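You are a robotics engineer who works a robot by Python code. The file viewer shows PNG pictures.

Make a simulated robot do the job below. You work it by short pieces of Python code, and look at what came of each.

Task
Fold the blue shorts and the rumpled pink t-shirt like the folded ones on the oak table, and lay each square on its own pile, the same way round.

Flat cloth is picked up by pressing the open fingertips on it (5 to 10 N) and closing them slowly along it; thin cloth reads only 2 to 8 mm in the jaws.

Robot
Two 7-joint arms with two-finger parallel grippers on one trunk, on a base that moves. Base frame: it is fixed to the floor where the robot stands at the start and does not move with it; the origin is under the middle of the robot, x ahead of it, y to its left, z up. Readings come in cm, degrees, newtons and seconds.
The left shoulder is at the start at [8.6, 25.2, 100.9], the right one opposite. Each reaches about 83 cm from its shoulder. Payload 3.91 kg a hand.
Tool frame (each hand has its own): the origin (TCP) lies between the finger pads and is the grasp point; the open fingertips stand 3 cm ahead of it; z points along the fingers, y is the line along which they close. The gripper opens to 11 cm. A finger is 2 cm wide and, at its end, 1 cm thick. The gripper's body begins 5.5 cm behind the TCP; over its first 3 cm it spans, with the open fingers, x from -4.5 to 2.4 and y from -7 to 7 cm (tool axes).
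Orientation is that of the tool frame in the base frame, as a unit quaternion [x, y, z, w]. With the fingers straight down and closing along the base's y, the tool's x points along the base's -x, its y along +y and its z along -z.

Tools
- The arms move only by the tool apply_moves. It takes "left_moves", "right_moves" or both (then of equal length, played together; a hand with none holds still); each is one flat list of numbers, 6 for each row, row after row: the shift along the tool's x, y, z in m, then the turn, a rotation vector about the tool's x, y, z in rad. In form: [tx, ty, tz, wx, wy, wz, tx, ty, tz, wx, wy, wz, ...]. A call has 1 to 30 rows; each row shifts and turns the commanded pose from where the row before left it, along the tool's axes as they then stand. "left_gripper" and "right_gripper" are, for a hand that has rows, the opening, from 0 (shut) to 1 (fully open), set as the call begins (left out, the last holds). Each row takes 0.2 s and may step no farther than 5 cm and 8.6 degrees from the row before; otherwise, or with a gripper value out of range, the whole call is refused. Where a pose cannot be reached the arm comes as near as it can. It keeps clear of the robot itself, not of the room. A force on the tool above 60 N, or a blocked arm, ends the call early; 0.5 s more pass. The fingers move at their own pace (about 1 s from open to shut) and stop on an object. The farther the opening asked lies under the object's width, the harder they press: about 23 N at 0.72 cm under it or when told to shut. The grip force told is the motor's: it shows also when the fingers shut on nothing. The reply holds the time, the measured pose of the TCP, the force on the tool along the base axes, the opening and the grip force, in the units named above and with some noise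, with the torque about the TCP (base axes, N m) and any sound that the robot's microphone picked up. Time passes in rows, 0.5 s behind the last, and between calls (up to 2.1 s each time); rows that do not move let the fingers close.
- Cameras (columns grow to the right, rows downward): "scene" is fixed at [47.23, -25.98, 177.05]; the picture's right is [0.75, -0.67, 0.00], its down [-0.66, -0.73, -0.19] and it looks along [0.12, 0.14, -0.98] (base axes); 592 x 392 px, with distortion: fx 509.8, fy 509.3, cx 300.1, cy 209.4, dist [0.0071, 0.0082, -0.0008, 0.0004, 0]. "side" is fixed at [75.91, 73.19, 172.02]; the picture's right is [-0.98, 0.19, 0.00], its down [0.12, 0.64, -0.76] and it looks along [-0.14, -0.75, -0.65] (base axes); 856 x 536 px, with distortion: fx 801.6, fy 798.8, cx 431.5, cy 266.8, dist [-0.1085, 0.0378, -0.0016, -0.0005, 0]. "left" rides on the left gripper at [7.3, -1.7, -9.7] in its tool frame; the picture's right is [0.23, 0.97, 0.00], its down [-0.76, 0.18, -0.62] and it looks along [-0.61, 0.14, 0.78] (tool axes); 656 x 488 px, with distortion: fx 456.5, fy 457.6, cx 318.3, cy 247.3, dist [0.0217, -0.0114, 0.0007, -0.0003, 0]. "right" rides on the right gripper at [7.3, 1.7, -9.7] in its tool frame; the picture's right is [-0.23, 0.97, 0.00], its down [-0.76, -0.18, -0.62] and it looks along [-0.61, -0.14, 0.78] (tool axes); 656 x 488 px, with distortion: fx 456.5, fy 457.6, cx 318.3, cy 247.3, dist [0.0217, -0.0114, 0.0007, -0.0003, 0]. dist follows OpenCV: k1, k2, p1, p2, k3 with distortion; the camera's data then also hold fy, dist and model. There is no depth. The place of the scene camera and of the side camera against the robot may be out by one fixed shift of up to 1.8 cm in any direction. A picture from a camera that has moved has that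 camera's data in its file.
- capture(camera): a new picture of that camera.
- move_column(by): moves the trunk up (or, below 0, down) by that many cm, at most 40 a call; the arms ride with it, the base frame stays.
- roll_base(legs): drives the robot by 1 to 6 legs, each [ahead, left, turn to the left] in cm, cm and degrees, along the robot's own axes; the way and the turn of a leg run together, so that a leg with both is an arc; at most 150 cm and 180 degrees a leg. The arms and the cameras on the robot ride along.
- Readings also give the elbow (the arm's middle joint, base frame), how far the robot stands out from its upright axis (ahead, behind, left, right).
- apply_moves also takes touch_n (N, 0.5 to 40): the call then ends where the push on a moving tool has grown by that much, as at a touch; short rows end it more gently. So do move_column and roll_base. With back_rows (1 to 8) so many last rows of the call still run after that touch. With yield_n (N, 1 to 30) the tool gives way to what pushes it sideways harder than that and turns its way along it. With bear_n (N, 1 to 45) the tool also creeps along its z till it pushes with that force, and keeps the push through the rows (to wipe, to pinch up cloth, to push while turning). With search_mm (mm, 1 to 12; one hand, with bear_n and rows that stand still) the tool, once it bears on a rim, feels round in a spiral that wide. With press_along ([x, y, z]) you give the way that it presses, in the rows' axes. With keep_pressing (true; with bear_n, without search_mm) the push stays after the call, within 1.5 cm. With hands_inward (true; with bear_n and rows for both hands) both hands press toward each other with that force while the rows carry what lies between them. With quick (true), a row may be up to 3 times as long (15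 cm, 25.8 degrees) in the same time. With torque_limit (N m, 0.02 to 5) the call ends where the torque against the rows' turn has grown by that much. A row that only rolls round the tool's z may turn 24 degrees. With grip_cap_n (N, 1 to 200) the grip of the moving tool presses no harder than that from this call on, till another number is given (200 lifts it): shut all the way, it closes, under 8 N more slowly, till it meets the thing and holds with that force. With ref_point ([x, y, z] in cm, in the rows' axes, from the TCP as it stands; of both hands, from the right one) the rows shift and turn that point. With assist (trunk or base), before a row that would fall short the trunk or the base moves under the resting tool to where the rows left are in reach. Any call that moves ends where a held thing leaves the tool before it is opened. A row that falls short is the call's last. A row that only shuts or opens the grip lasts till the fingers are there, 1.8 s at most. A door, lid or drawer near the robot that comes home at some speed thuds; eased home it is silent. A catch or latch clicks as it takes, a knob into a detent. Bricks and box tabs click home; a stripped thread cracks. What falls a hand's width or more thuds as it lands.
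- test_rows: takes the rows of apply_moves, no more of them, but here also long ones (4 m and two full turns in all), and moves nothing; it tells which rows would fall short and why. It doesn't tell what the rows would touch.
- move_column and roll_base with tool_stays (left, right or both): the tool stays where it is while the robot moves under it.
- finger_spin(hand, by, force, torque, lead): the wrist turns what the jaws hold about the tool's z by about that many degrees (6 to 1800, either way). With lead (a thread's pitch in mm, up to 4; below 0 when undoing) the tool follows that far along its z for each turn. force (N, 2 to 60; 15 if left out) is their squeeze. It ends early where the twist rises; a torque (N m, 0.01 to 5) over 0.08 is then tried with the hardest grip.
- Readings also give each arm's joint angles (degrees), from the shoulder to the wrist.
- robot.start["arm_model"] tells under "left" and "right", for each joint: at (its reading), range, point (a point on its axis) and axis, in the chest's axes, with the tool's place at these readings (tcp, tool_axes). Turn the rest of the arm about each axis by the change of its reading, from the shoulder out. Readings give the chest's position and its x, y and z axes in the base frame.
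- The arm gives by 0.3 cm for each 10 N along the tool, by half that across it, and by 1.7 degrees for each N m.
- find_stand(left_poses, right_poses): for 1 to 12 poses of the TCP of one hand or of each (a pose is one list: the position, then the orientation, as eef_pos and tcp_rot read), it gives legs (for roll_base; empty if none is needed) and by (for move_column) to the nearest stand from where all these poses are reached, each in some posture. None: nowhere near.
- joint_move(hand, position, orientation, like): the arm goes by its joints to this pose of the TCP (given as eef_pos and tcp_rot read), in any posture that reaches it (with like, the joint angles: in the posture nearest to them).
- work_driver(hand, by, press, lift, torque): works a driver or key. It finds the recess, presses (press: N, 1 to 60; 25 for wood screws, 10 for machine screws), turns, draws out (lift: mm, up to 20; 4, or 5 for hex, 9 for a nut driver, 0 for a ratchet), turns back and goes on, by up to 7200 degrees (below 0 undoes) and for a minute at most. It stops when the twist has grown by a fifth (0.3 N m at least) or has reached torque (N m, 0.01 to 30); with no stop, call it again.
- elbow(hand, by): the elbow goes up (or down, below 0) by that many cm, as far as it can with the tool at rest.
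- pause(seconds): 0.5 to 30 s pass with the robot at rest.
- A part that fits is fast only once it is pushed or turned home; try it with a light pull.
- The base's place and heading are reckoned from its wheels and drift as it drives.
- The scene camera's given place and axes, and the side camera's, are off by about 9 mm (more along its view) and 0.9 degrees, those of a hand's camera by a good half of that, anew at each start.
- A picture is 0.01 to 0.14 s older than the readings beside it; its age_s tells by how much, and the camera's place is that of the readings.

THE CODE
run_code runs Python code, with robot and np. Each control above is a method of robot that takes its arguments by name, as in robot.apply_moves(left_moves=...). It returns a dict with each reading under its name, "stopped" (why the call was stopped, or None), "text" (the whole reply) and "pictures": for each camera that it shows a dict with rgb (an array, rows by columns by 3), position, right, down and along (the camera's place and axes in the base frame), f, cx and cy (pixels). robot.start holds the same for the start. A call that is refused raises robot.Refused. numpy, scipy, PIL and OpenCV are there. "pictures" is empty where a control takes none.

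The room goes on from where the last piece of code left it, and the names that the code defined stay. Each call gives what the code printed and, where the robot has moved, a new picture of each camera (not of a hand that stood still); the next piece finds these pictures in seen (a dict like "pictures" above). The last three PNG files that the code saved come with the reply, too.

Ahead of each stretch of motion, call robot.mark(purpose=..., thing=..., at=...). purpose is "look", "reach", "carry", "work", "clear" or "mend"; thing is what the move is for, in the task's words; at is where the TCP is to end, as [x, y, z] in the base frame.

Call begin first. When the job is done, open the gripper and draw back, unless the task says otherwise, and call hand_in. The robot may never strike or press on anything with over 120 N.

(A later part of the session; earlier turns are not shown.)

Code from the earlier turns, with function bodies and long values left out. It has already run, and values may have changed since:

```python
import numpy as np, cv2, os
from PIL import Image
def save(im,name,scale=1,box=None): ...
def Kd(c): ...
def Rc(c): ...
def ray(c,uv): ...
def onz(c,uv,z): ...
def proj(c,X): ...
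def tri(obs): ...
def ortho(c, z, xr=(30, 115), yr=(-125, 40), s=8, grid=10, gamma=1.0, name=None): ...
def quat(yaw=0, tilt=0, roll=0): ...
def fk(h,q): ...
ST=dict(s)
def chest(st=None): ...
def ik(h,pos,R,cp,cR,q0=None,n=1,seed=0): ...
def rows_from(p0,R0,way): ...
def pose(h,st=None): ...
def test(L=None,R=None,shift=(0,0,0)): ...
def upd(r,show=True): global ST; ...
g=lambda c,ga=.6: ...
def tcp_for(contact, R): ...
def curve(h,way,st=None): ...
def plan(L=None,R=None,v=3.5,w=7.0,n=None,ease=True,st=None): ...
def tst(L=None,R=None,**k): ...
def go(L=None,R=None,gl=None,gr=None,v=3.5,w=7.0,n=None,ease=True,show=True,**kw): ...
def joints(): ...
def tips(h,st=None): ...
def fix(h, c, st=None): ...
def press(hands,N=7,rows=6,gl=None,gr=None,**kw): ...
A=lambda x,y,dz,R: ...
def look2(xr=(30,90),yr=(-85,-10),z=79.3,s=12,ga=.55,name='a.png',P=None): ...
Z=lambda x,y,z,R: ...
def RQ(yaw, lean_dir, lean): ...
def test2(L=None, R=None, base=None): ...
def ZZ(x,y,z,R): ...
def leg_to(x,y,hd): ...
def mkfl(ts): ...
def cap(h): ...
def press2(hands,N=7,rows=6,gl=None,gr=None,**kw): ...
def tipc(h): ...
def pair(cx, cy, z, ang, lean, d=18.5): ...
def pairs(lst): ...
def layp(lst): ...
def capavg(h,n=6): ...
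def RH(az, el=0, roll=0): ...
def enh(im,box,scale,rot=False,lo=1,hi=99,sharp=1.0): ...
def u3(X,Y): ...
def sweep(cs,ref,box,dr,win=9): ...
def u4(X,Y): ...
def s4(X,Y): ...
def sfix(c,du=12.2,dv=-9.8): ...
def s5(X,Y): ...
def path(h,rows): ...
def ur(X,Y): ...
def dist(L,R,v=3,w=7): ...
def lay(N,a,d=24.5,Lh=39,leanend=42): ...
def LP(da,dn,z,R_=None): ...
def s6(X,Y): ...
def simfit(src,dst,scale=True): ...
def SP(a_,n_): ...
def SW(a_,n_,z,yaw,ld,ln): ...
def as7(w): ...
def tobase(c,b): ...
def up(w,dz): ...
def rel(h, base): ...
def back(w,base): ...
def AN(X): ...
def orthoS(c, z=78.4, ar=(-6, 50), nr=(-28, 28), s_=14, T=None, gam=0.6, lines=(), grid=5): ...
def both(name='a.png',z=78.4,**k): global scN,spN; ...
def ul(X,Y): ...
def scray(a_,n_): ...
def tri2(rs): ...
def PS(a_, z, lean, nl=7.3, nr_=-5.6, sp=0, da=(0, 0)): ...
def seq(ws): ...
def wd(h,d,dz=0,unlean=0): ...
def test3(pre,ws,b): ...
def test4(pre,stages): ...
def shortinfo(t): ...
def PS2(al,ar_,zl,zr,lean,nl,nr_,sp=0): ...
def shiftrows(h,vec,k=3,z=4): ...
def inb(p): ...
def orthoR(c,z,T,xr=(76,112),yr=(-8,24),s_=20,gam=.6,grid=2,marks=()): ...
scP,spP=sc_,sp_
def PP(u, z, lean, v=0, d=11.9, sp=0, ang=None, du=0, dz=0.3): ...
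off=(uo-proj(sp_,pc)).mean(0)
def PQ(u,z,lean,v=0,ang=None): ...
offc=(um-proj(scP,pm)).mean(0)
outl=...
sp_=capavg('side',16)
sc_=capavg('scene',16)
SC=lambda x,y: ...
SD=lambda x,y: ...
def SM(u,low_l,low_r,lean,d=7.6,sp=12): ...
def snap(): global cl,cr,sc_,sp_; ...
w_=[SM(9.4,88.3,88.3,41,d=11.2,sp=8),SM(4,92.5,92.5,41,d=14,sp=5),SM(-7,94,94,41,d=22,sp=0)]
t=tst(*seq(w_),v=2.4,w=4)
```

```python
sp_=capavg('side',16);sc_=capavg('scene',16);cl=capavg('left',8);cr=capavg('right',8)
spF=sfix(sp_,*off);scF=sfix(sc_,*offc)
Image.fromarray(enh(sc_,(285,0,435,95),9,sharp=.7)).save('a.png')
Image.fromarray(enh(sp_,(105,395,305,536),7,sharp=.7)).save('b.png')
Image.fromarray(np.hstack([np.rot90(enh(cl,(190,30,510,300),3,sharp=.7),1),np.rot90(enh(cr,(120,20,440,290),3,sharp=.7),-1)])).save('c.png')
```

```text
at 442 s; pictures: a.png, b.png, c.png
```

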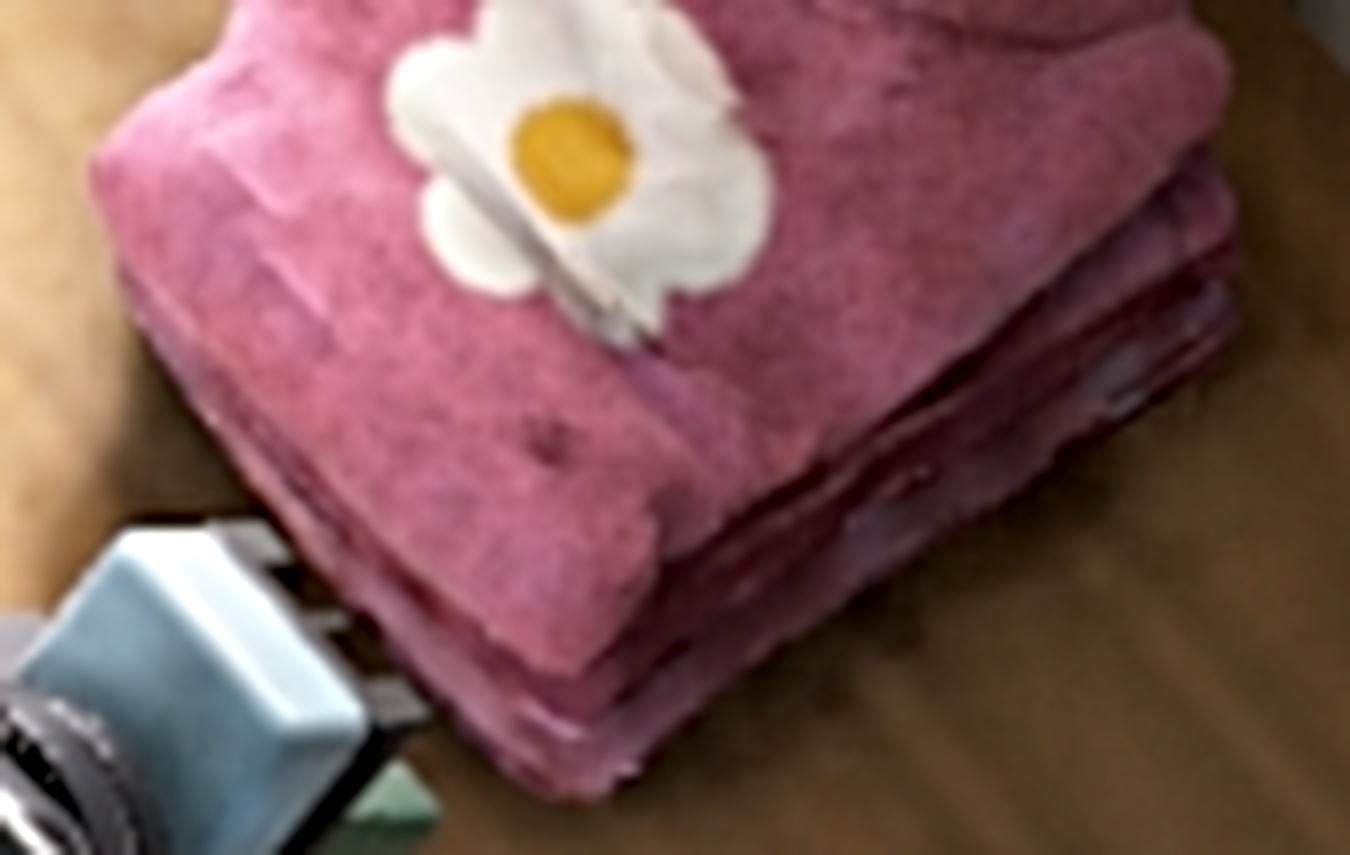

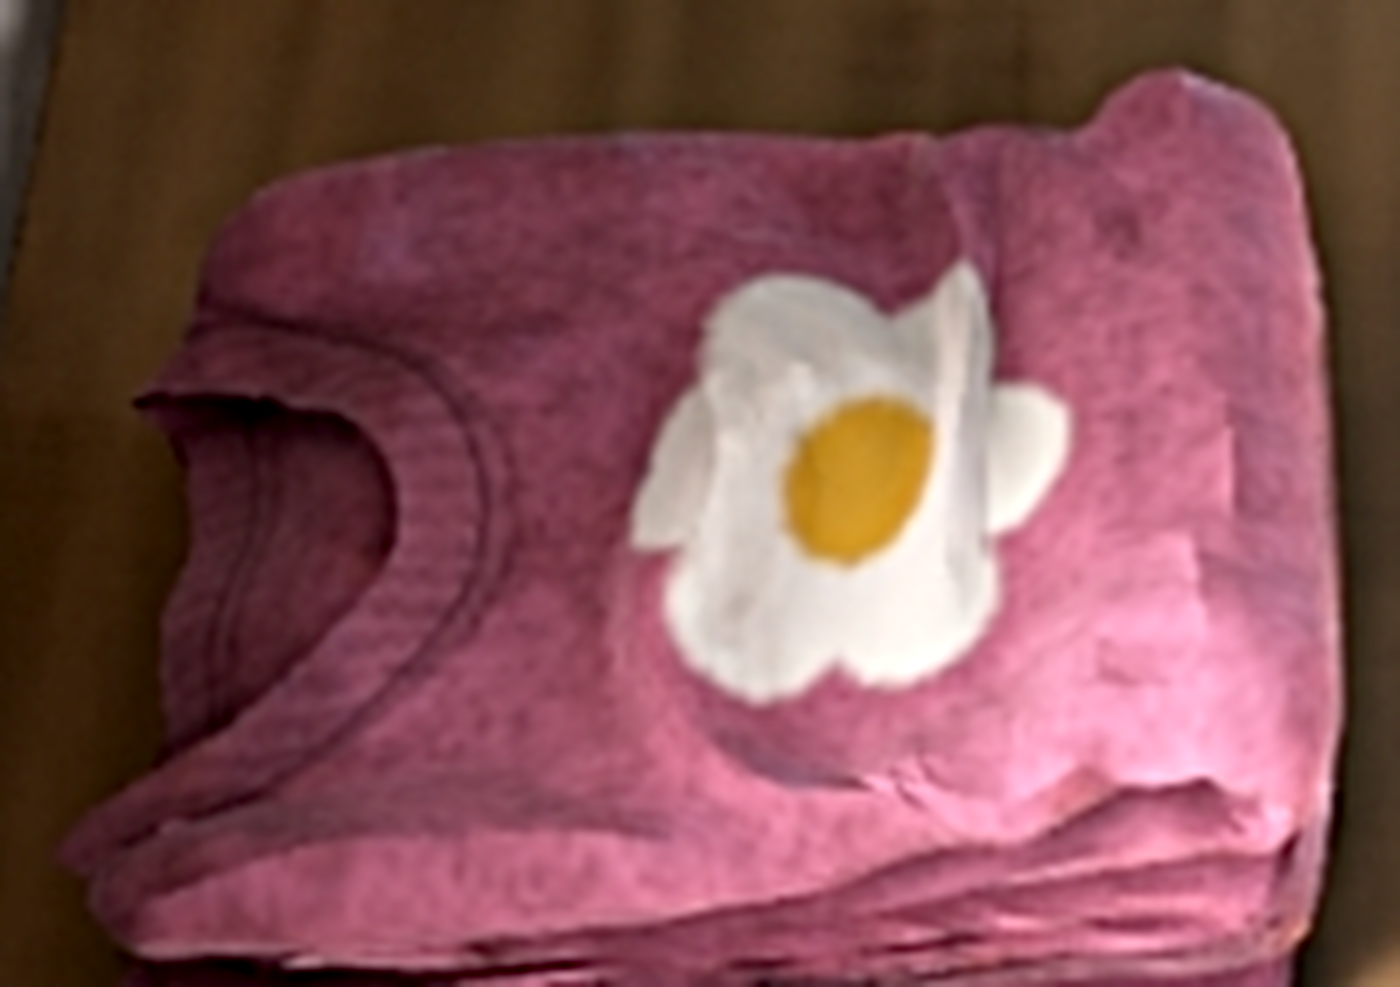

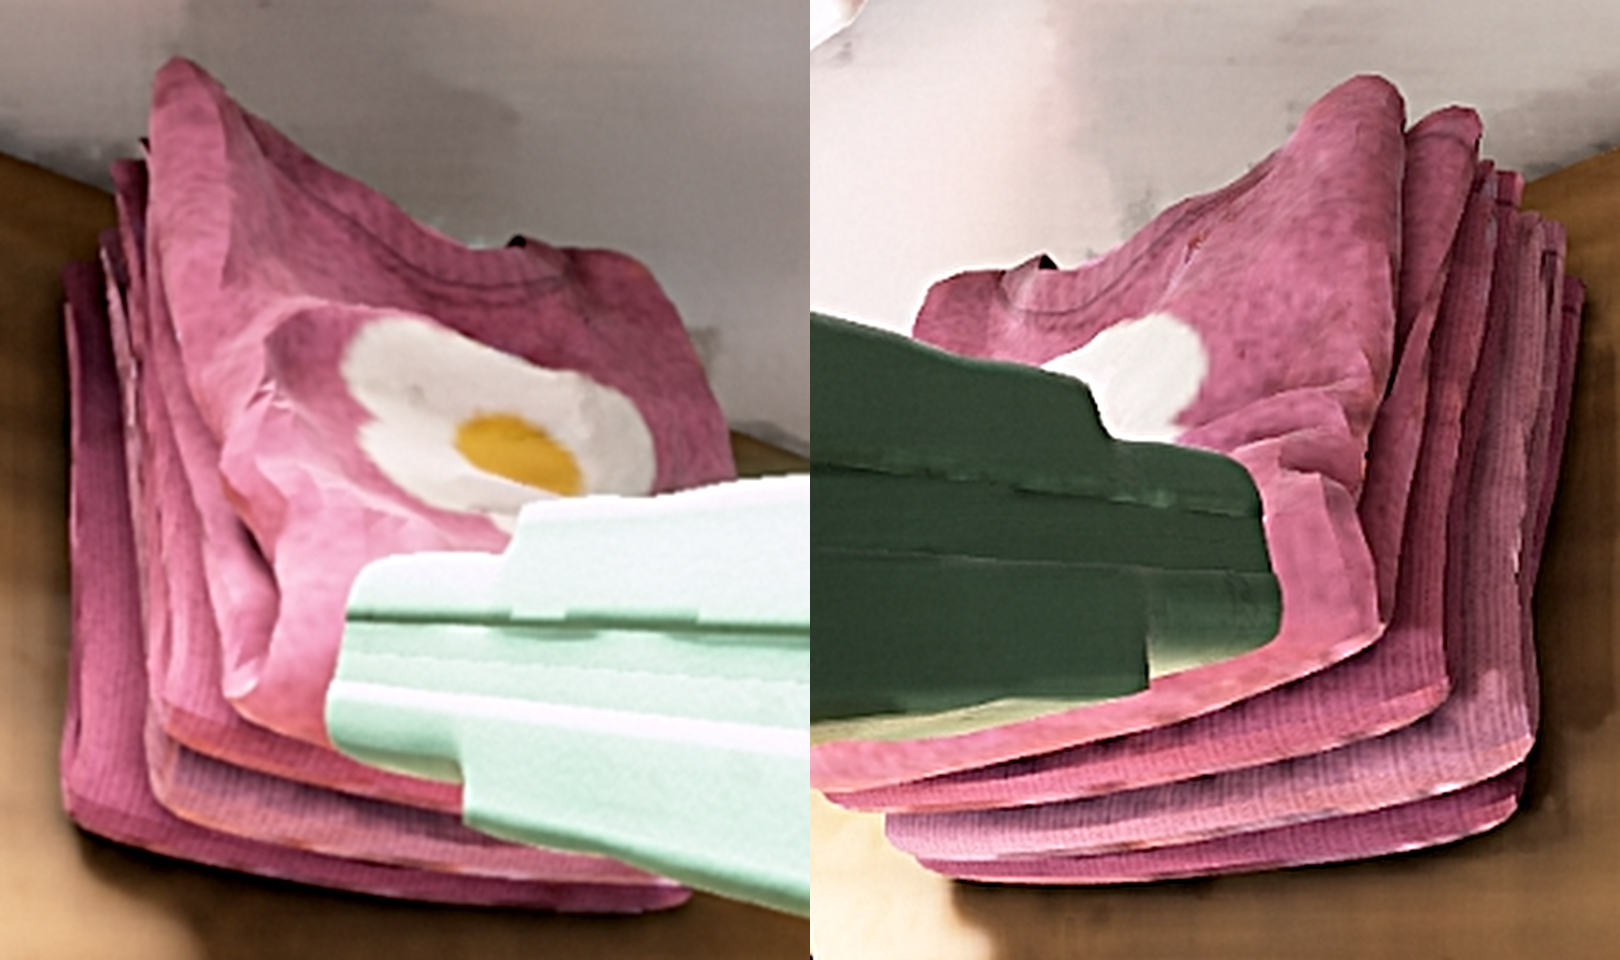

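```python
LC=lambda x,y:(190+(959-y)/3,30+x/3);RC=lambda x,y:(120+y/3,20+(809-(x-810))/3)
def T_(nm,*o):
    X,e=tri(list(o));print(nm,X.round(1),np.round(e,2))
T_('flower',(scF,SC(572,160)),(spF,SD(858,480)),(cl,LC(520,452)))
T_('shoulder R top',(scF,SC(1210,50)),(cr,RC(1365,75)),(cl,LC(630,258)))
T_('shoulder R top b',(cr,RC(1365,75)),(spF,SD(235,215)))
T_('shoulder L top',(cl,LC(178,57)),(cr,RC(945,280)))
T_('shoulder L top b',(cl,LC(178,57)),(spF,SD(95,890)))
T_('collar R',(cl,LC(517,238)),(spF,SD(137,403)))
T_('collar L',(cr,RC(1047,257)),(spF,SD(58,860)))
T_('hem corner R',(cr,RC(1465,108)),(scF,SC(1228,190)))
T_('model shoulder R',(cr,RC(1520,175)),(scF,SC(1238,250)))
T_('fold hump R',(scF,SC(648,510)),(spF,SD(1175,70)))
T_('fold corner R',(scF,SC(570,675)),(cr,RC(1383,630)))
T_('fold corner L',(scF,SC(92,165)),(cl,LC(228,698)))
T_('notch top-right',(scF,SC(742,105)),(spF,SD(697,385)))
T_('notch right',(scF,SC(668,290)),(spF,SD(892,318)))
T_('notch left',(scF,SC(478,40)),(spF,SD(840,662)))
T_('low petal',(scF,SC(450,265)),(spF,SD(1068,430)))
```

```text
flower [92.3  8.2 87.1] [0.16 0.2  0.27]
shoulder R top [103.9   0.2  87.5] [0.48 0.48 0.12]
shoulder R top b [104.2  -0.2  87.1] [0.03 0.03]
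shoulder L top [105.6  15.1  86.9] [0.08 0.08]
shoulder L top b [105.2  15.1  87.3] [0.15 0.15]
collar R [106.1   2.8  85.5] [0.12 0.12]
collar L [106.9  12.4  85. ] [0.29 0.29]
hem corner R [103.2  -1.8  85.5] [0.4 0.4]
model shoulder R [104.2  -2.2  82.4] [0.4 0.4]
fold hump R [86.4  0.6 88.9] [0.65 0.65]
fold corner R [84.9 -0.1 85.2] [0.03 0.03]
fold corner L [85.6 16.  84.7] [0.12 0.12]
notch top-right [95.1  6.2 88.1] [0.21 0.21]
notch right [91.6  4.5 87.1] [0.11 0.11]
notch left [92.7 11.7 86.6] [0.22 0.22]
low petal [88.3  7.9 87.4] [0.15 0.15]
at 442 s; pictures: none, as the robot has not moved
```

```python
b0=ST['robot x, y, heading']
for ln in(42,46,50):
    print('shoulder pat',ln,test4(([],[]),[([SM(10,92,92,ln,d=11,sp=4),SM(17.5,89,89,ln,d=11,sp=4),SM(17.8,85.3,85.2,ln,d=12.6,sp=4)],b0)]))
wa=[SM(1.5,91.5,91.5,62,d=15,sp=0),SM(4.4,88.8,88.8,79,d=12.4,sp=0),SM(4.4,85.3,85.2,80,d=12.8,sp=0)]
wu=[SM(4.6,89.3,89.3,76,d=12.6,sp=0)]
t=tst(*seq(wa+wu));print(t)
if 'short' not in t:
    robot.mark(purpose='work',thing='pink t-shirt: pat the fold flat',at=[float(x) for x in wa[-1][0][0].round(1)])
    go(*seq(wa),v=2.0,w=5.5)
    go(*seq(wu),v=1.8,w=4)
    snap()
```

```text
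shoulder pat 42 every row is in reach
shoulder pat 46 every row is in reach
shoulder pat 50 every row is in reach
10 rows: every row is in reach
t 445.1 L [86.2, 14.41, 86.87] F[0.0, -1.3, 0.8] gap 0.0 g 18.2 | R [85.2, 1.63, 86.99] F[-0.6, -1.4, -1.4] gap 0.0 g 18.3 | stopped: None
    ["left joints allow a turn about the tool's z of: [230.0, -220.0]", "right joints allow a turn about the tool's z of: [180.0, -220.0]", 'stops so far: 2']
t 446.6 L [86.4, 14.29, 90.93] F[0.2, -0.7, -1.0] gap 0.0 g 18.1 | R [85.63, 1.72, 91.24] F[-1.2, -2.0, -2.5] gap 0.0 g 18.2 | stopped: None
    ["left joints allow a turn about the tool's z of: [220.0, -240.0]", "right joints allow a turn about the tool's z of: [200.0, -220.0]", 'stops so far: 2']
at 447 s; pictures: scene, right, left, side, c.png, b.png, a.png
```

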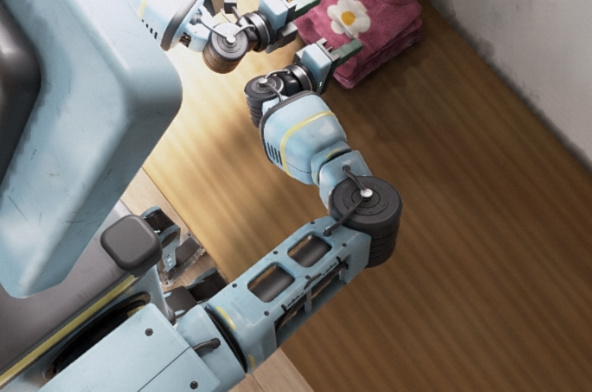

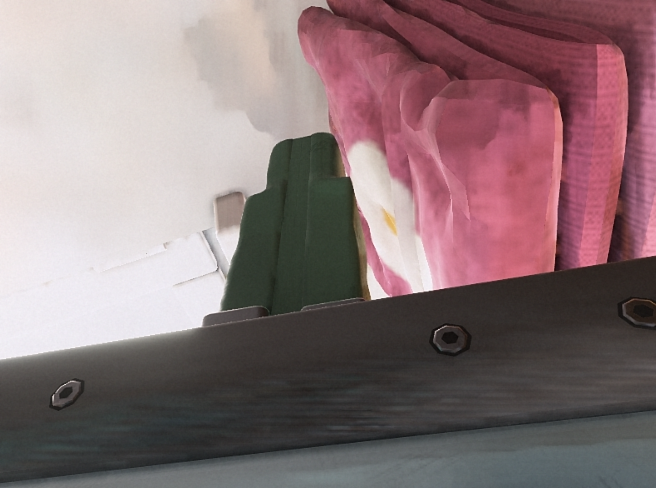

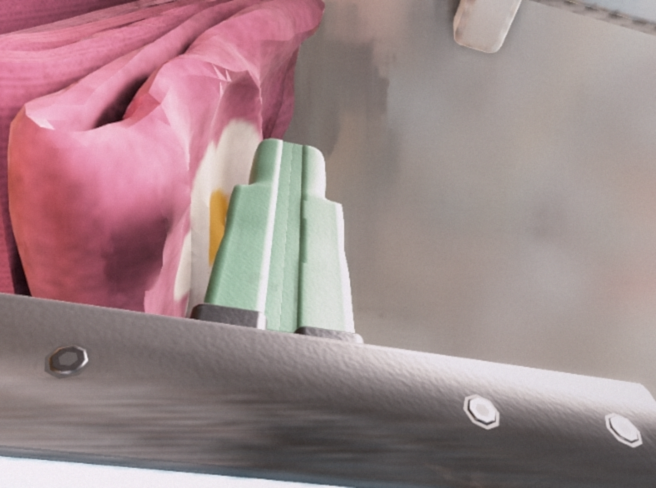

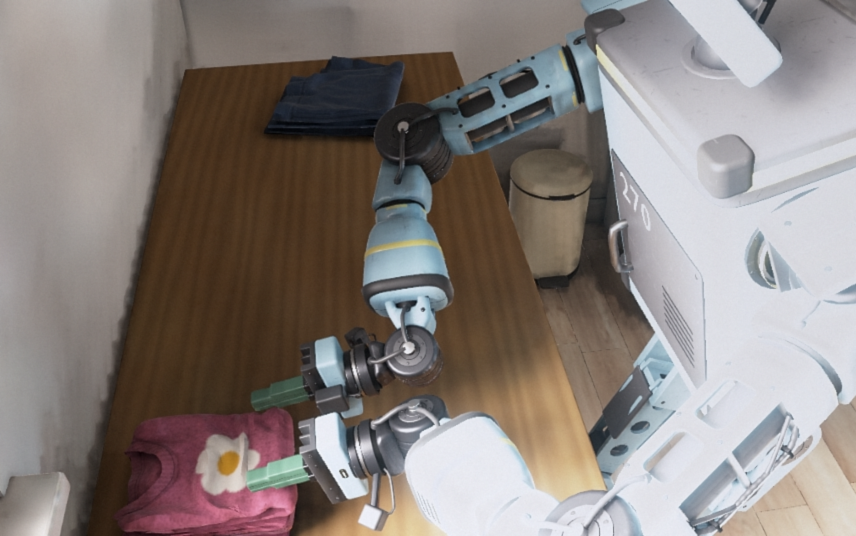

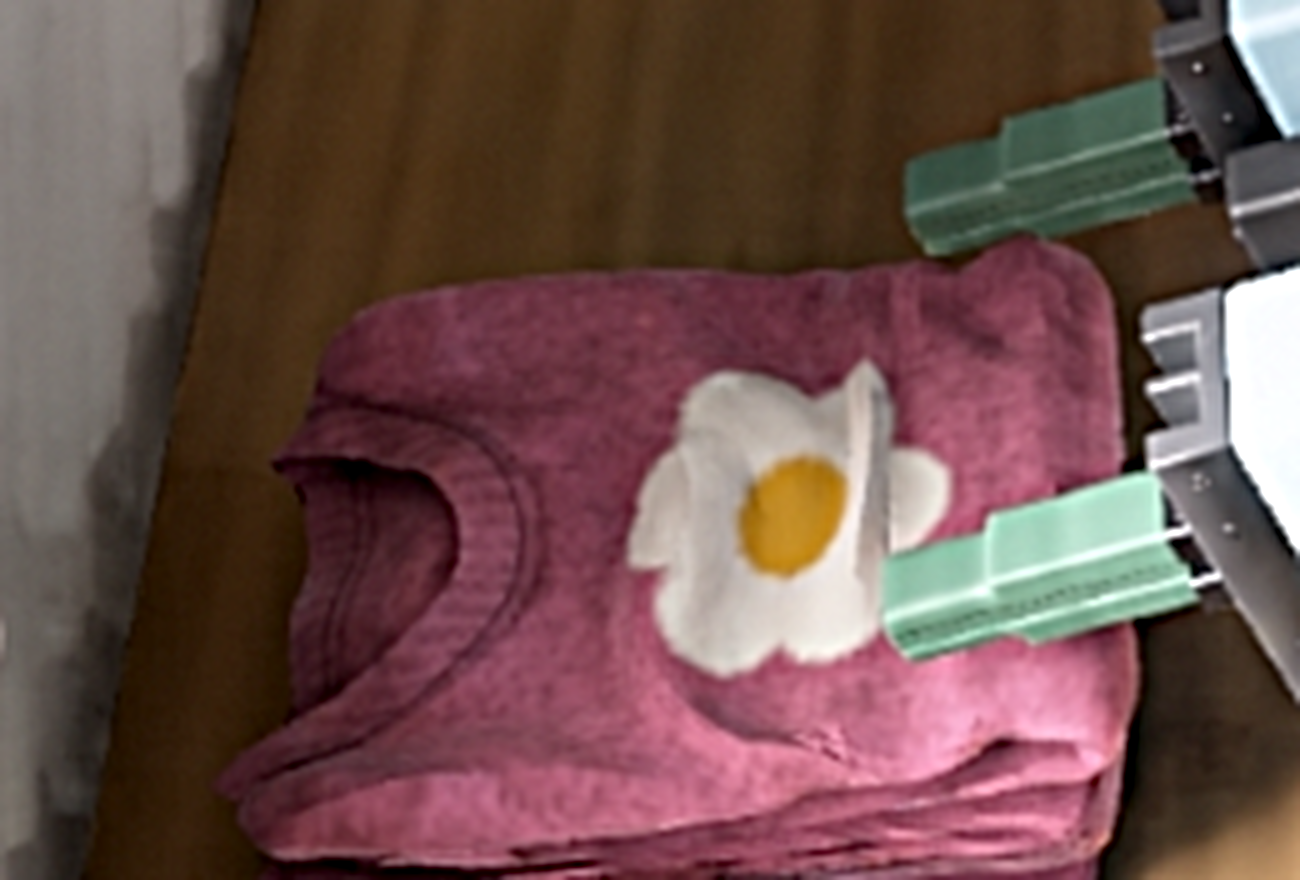

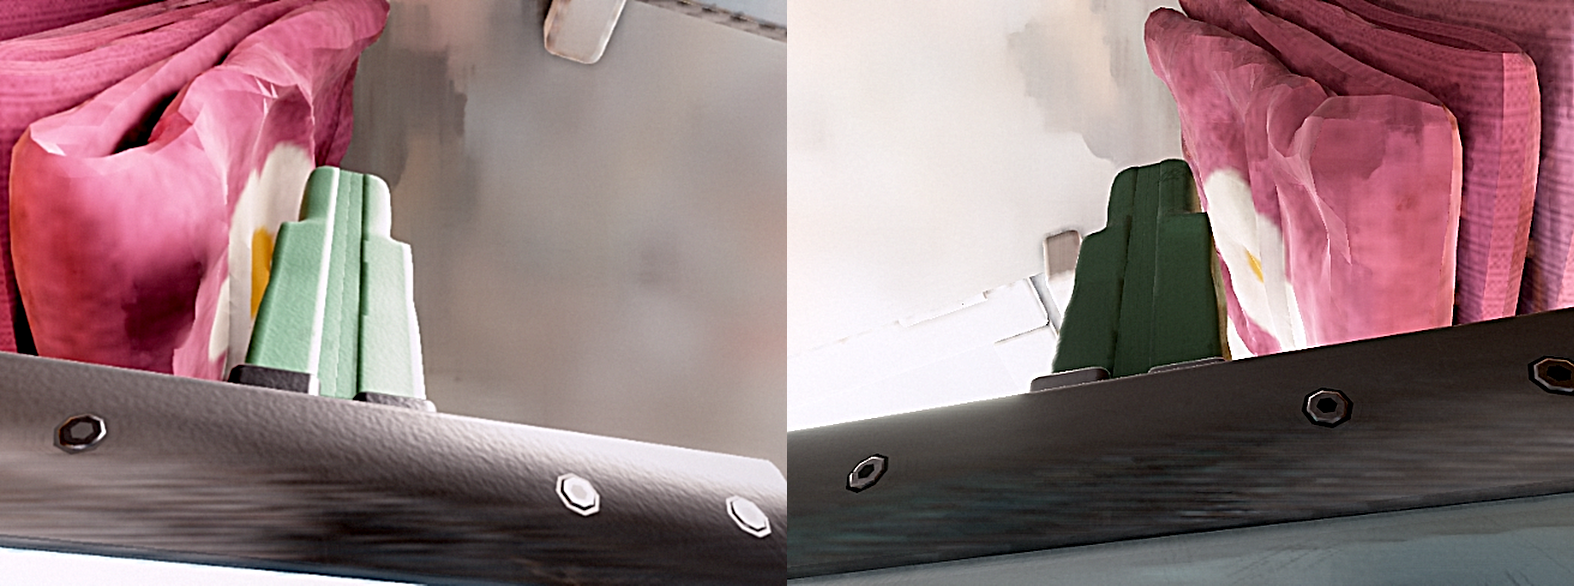

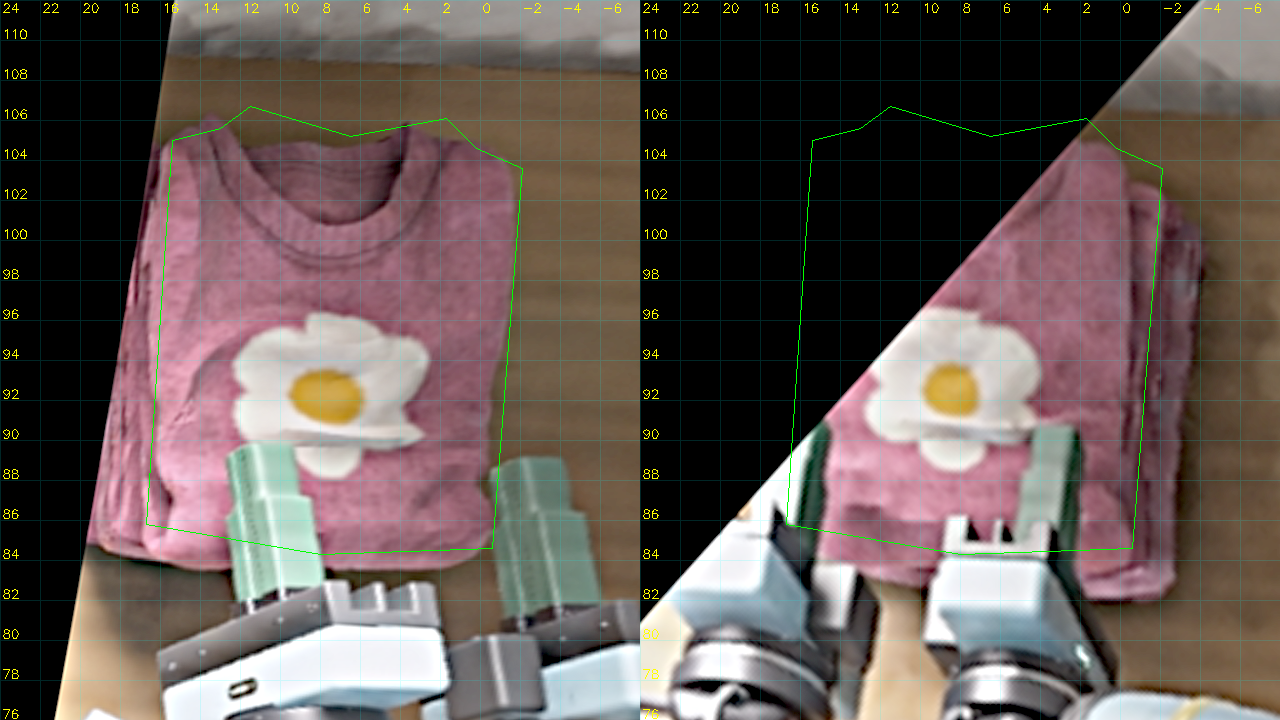

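```python
w_=[SM(-3,92.5,92.5,66,d=16,sp=0),SM(-17,96,96,48,d=30,sp=0)]
t=tst(*seq(w_),v=3,w=5);print(t)
if 'short' not in t:
    robot.mark(purpose='clear',thing='pink t-shirt on its pile',at=[float(x) for x in w_[-1][0][0].round(1)])
    go(*seq(w_),gl=11,gr=11,v=3,w=5)
    sp_=capavg('side',16);sc_=capavg('scene',16);spF=sfix(sp_,*off);scF=sfix(sc_,*offc)
    Image.fromarray(np.hstack([orthoR(sfix(spP,*off),83.4,None,s_=15,marks=[outl]),orthoR(spF,86.6,None,s_=15,marks=[outl]),orthoR(scF,86.6,None,s_=15,marks=[outl])])).save('a.png')
    S0=robot.start['pictures']['side']
    Image.fromarray(np.hstack([enh(S0,(250,45,420,150),4.5,lo=.5,hi=90),enh(sp_,(250,45,420,150),4.5,lo=.5,hi=90)])).save('b.png')
    Image.fromarray(np.hstack([S0['rgb'],sp_['rgb']])).save('c.png')
```

```text
11 rows: left hand would fall short: row 10, 11 (row 10: joint 4 at its end (1 is at the shoulder); short by 0.3 cm and 0.0 degrees; the last pose is in reach with the trunk moved by -35.0 cm; with assist the robot looks for a place from which the rows are in reach)
at 447 s; pictures: scene, side
```

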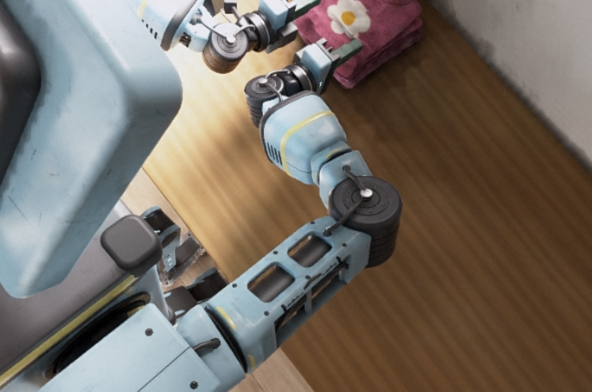

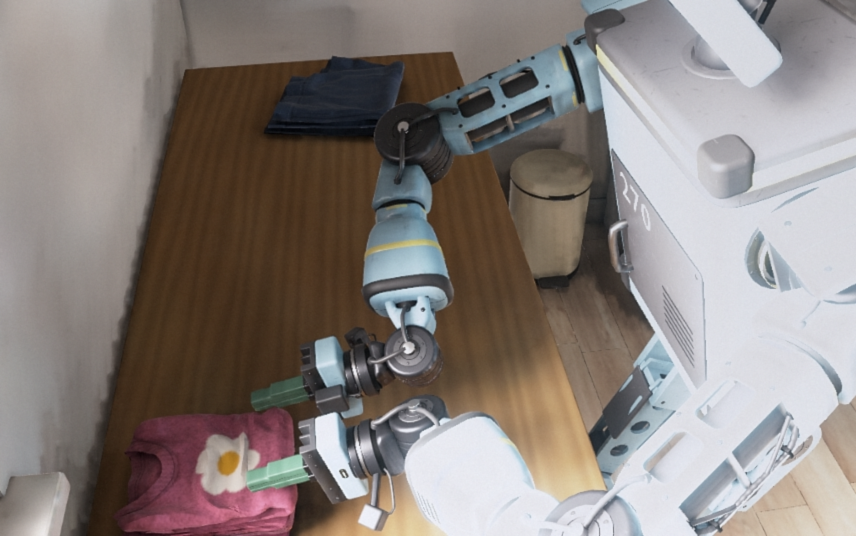

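```python
w1=[SM(-3,92.5,92.5,66,d=15,sp=0)];w2=[SM(-15,93,93,48,d=21,sp=0)]
t=tst(*seq(w1+w2),v=3,w=5);print(t)
if 'short' not in t:
    robot.mark(purpose='clear',thing='pink t-shirt on its pile',at=[float(x) for x in w2[-1][0][0].round(1)])
    go(*seq(w1),v=3,w=5)
    go(*seq(w2),gl=11,gr=11,v=3,w=5)
    sp_=capavg('side',16);sc_=capavg('scene',16);spF=sfix(sp_,*off);scF=sfix(sc_,*offc)
    Image.fromarray(np.hstack([orthoR(sfix(spP,*off),83.4,None,s_=15,marks=[outl]),orthoR(spF,86.6,None,s_=15,marks=[outl]),orthoR(scF,86.6,None,s_=15,marks=[outl])])).save('a.png')
    S0=robot.start['pictures']['side']
    Image.fromarray(np.hstack([enh(S0,(250,45,420,150),4.5,lo=.5,hi=90),enh(sp_,(250,45,420,150),4.5,lo=.5,hi=90)])).save('b.png')
    Image.fromarray(np.hstack([S0['rgb'],sp_['rgb']])).save('c.png')
```

```text
9 rows: every row is in reach
t 448.2 L [79.11, 16.15, 94.68] F[0.6, -0.5, -0.9] gap 0.0 g 18.3 | R [78.04, 1.1, 95.02] F[-0.8, -1.7, -2.3] gap 0.0 g 18.2 | stopped: None
    ["left joints allow a turn about the tool's z of: [220.0, -250.0]", "right joints allow a turn about the tool's z of: [220.0, -230.0]", 'stops so far: 2']
t 449.9 L [67.82, 19.82, 95.75] F[0.0, -0.3, -0.4] gap 10.94 g 0.0 | R [66.34, -1.14, 96.09] F[-1.0, -1.4, -1.6] gap 10.94 g 0.1 | stopped: None
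    ["left joints allow a turn about the tool's z of: [220.0, -250.0]", "right joints allow a turn about the tool's z of: [220.0, -180.0]", 'stops so far: 2']
at 450 s; pictures: scene, right, left, side, a.png, b.png, c.png
```

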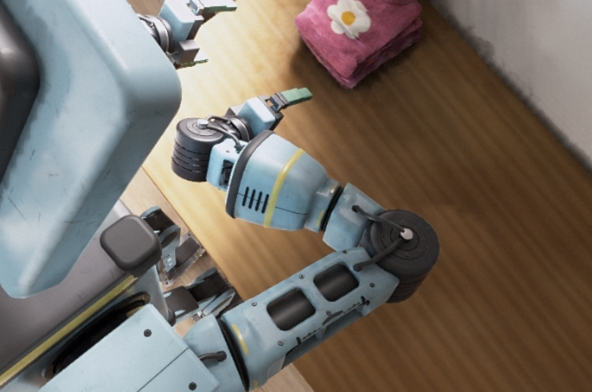

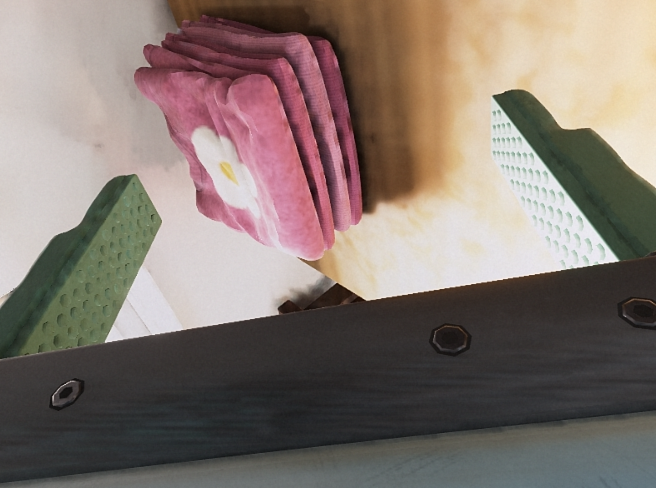

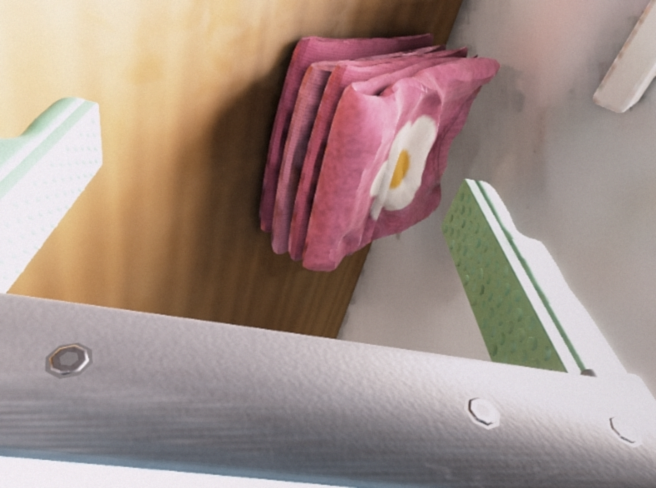

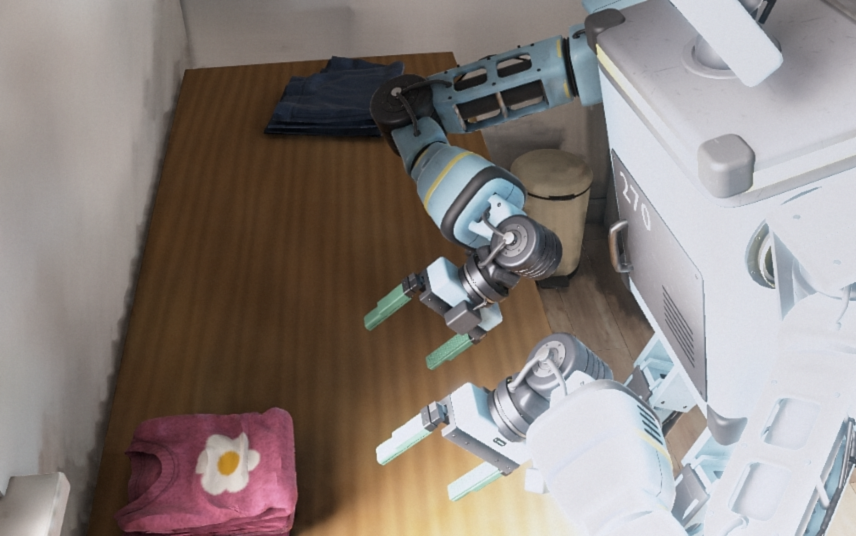

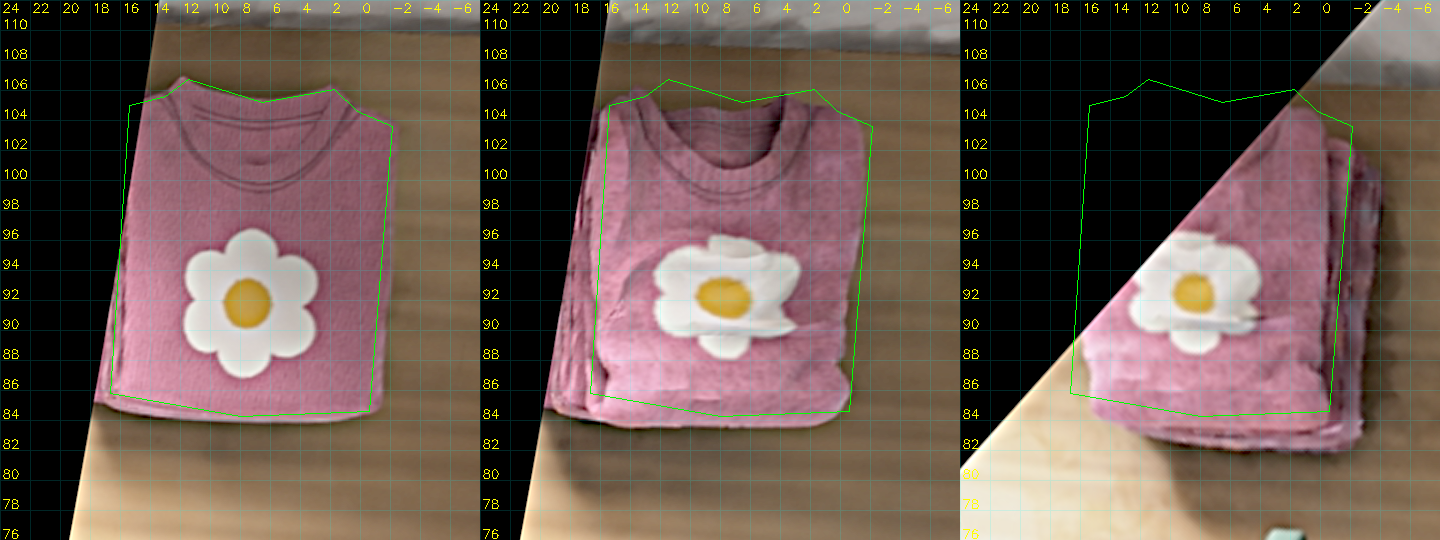

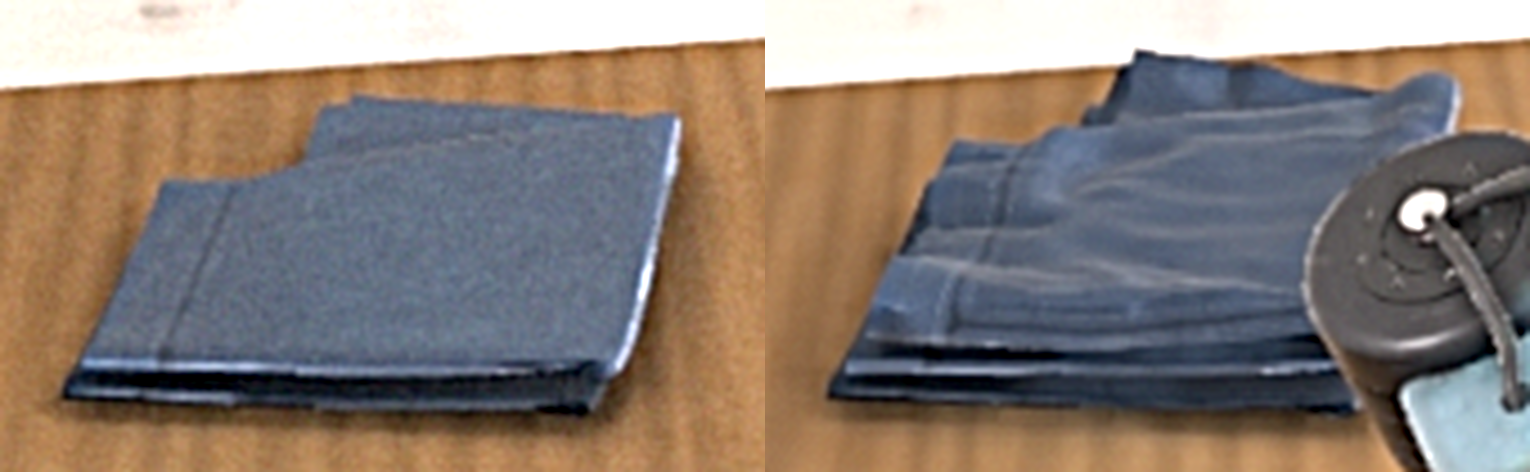

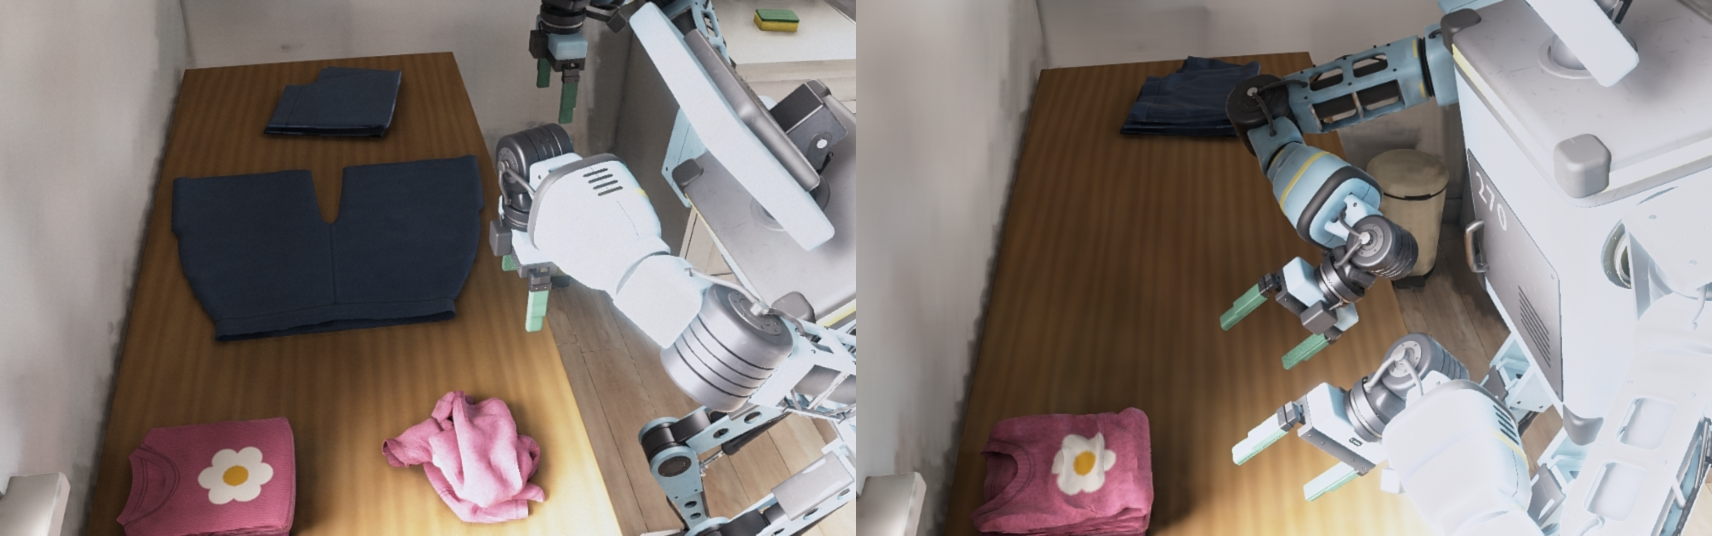

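Request:
hand_in()

```text
Handed in.
```

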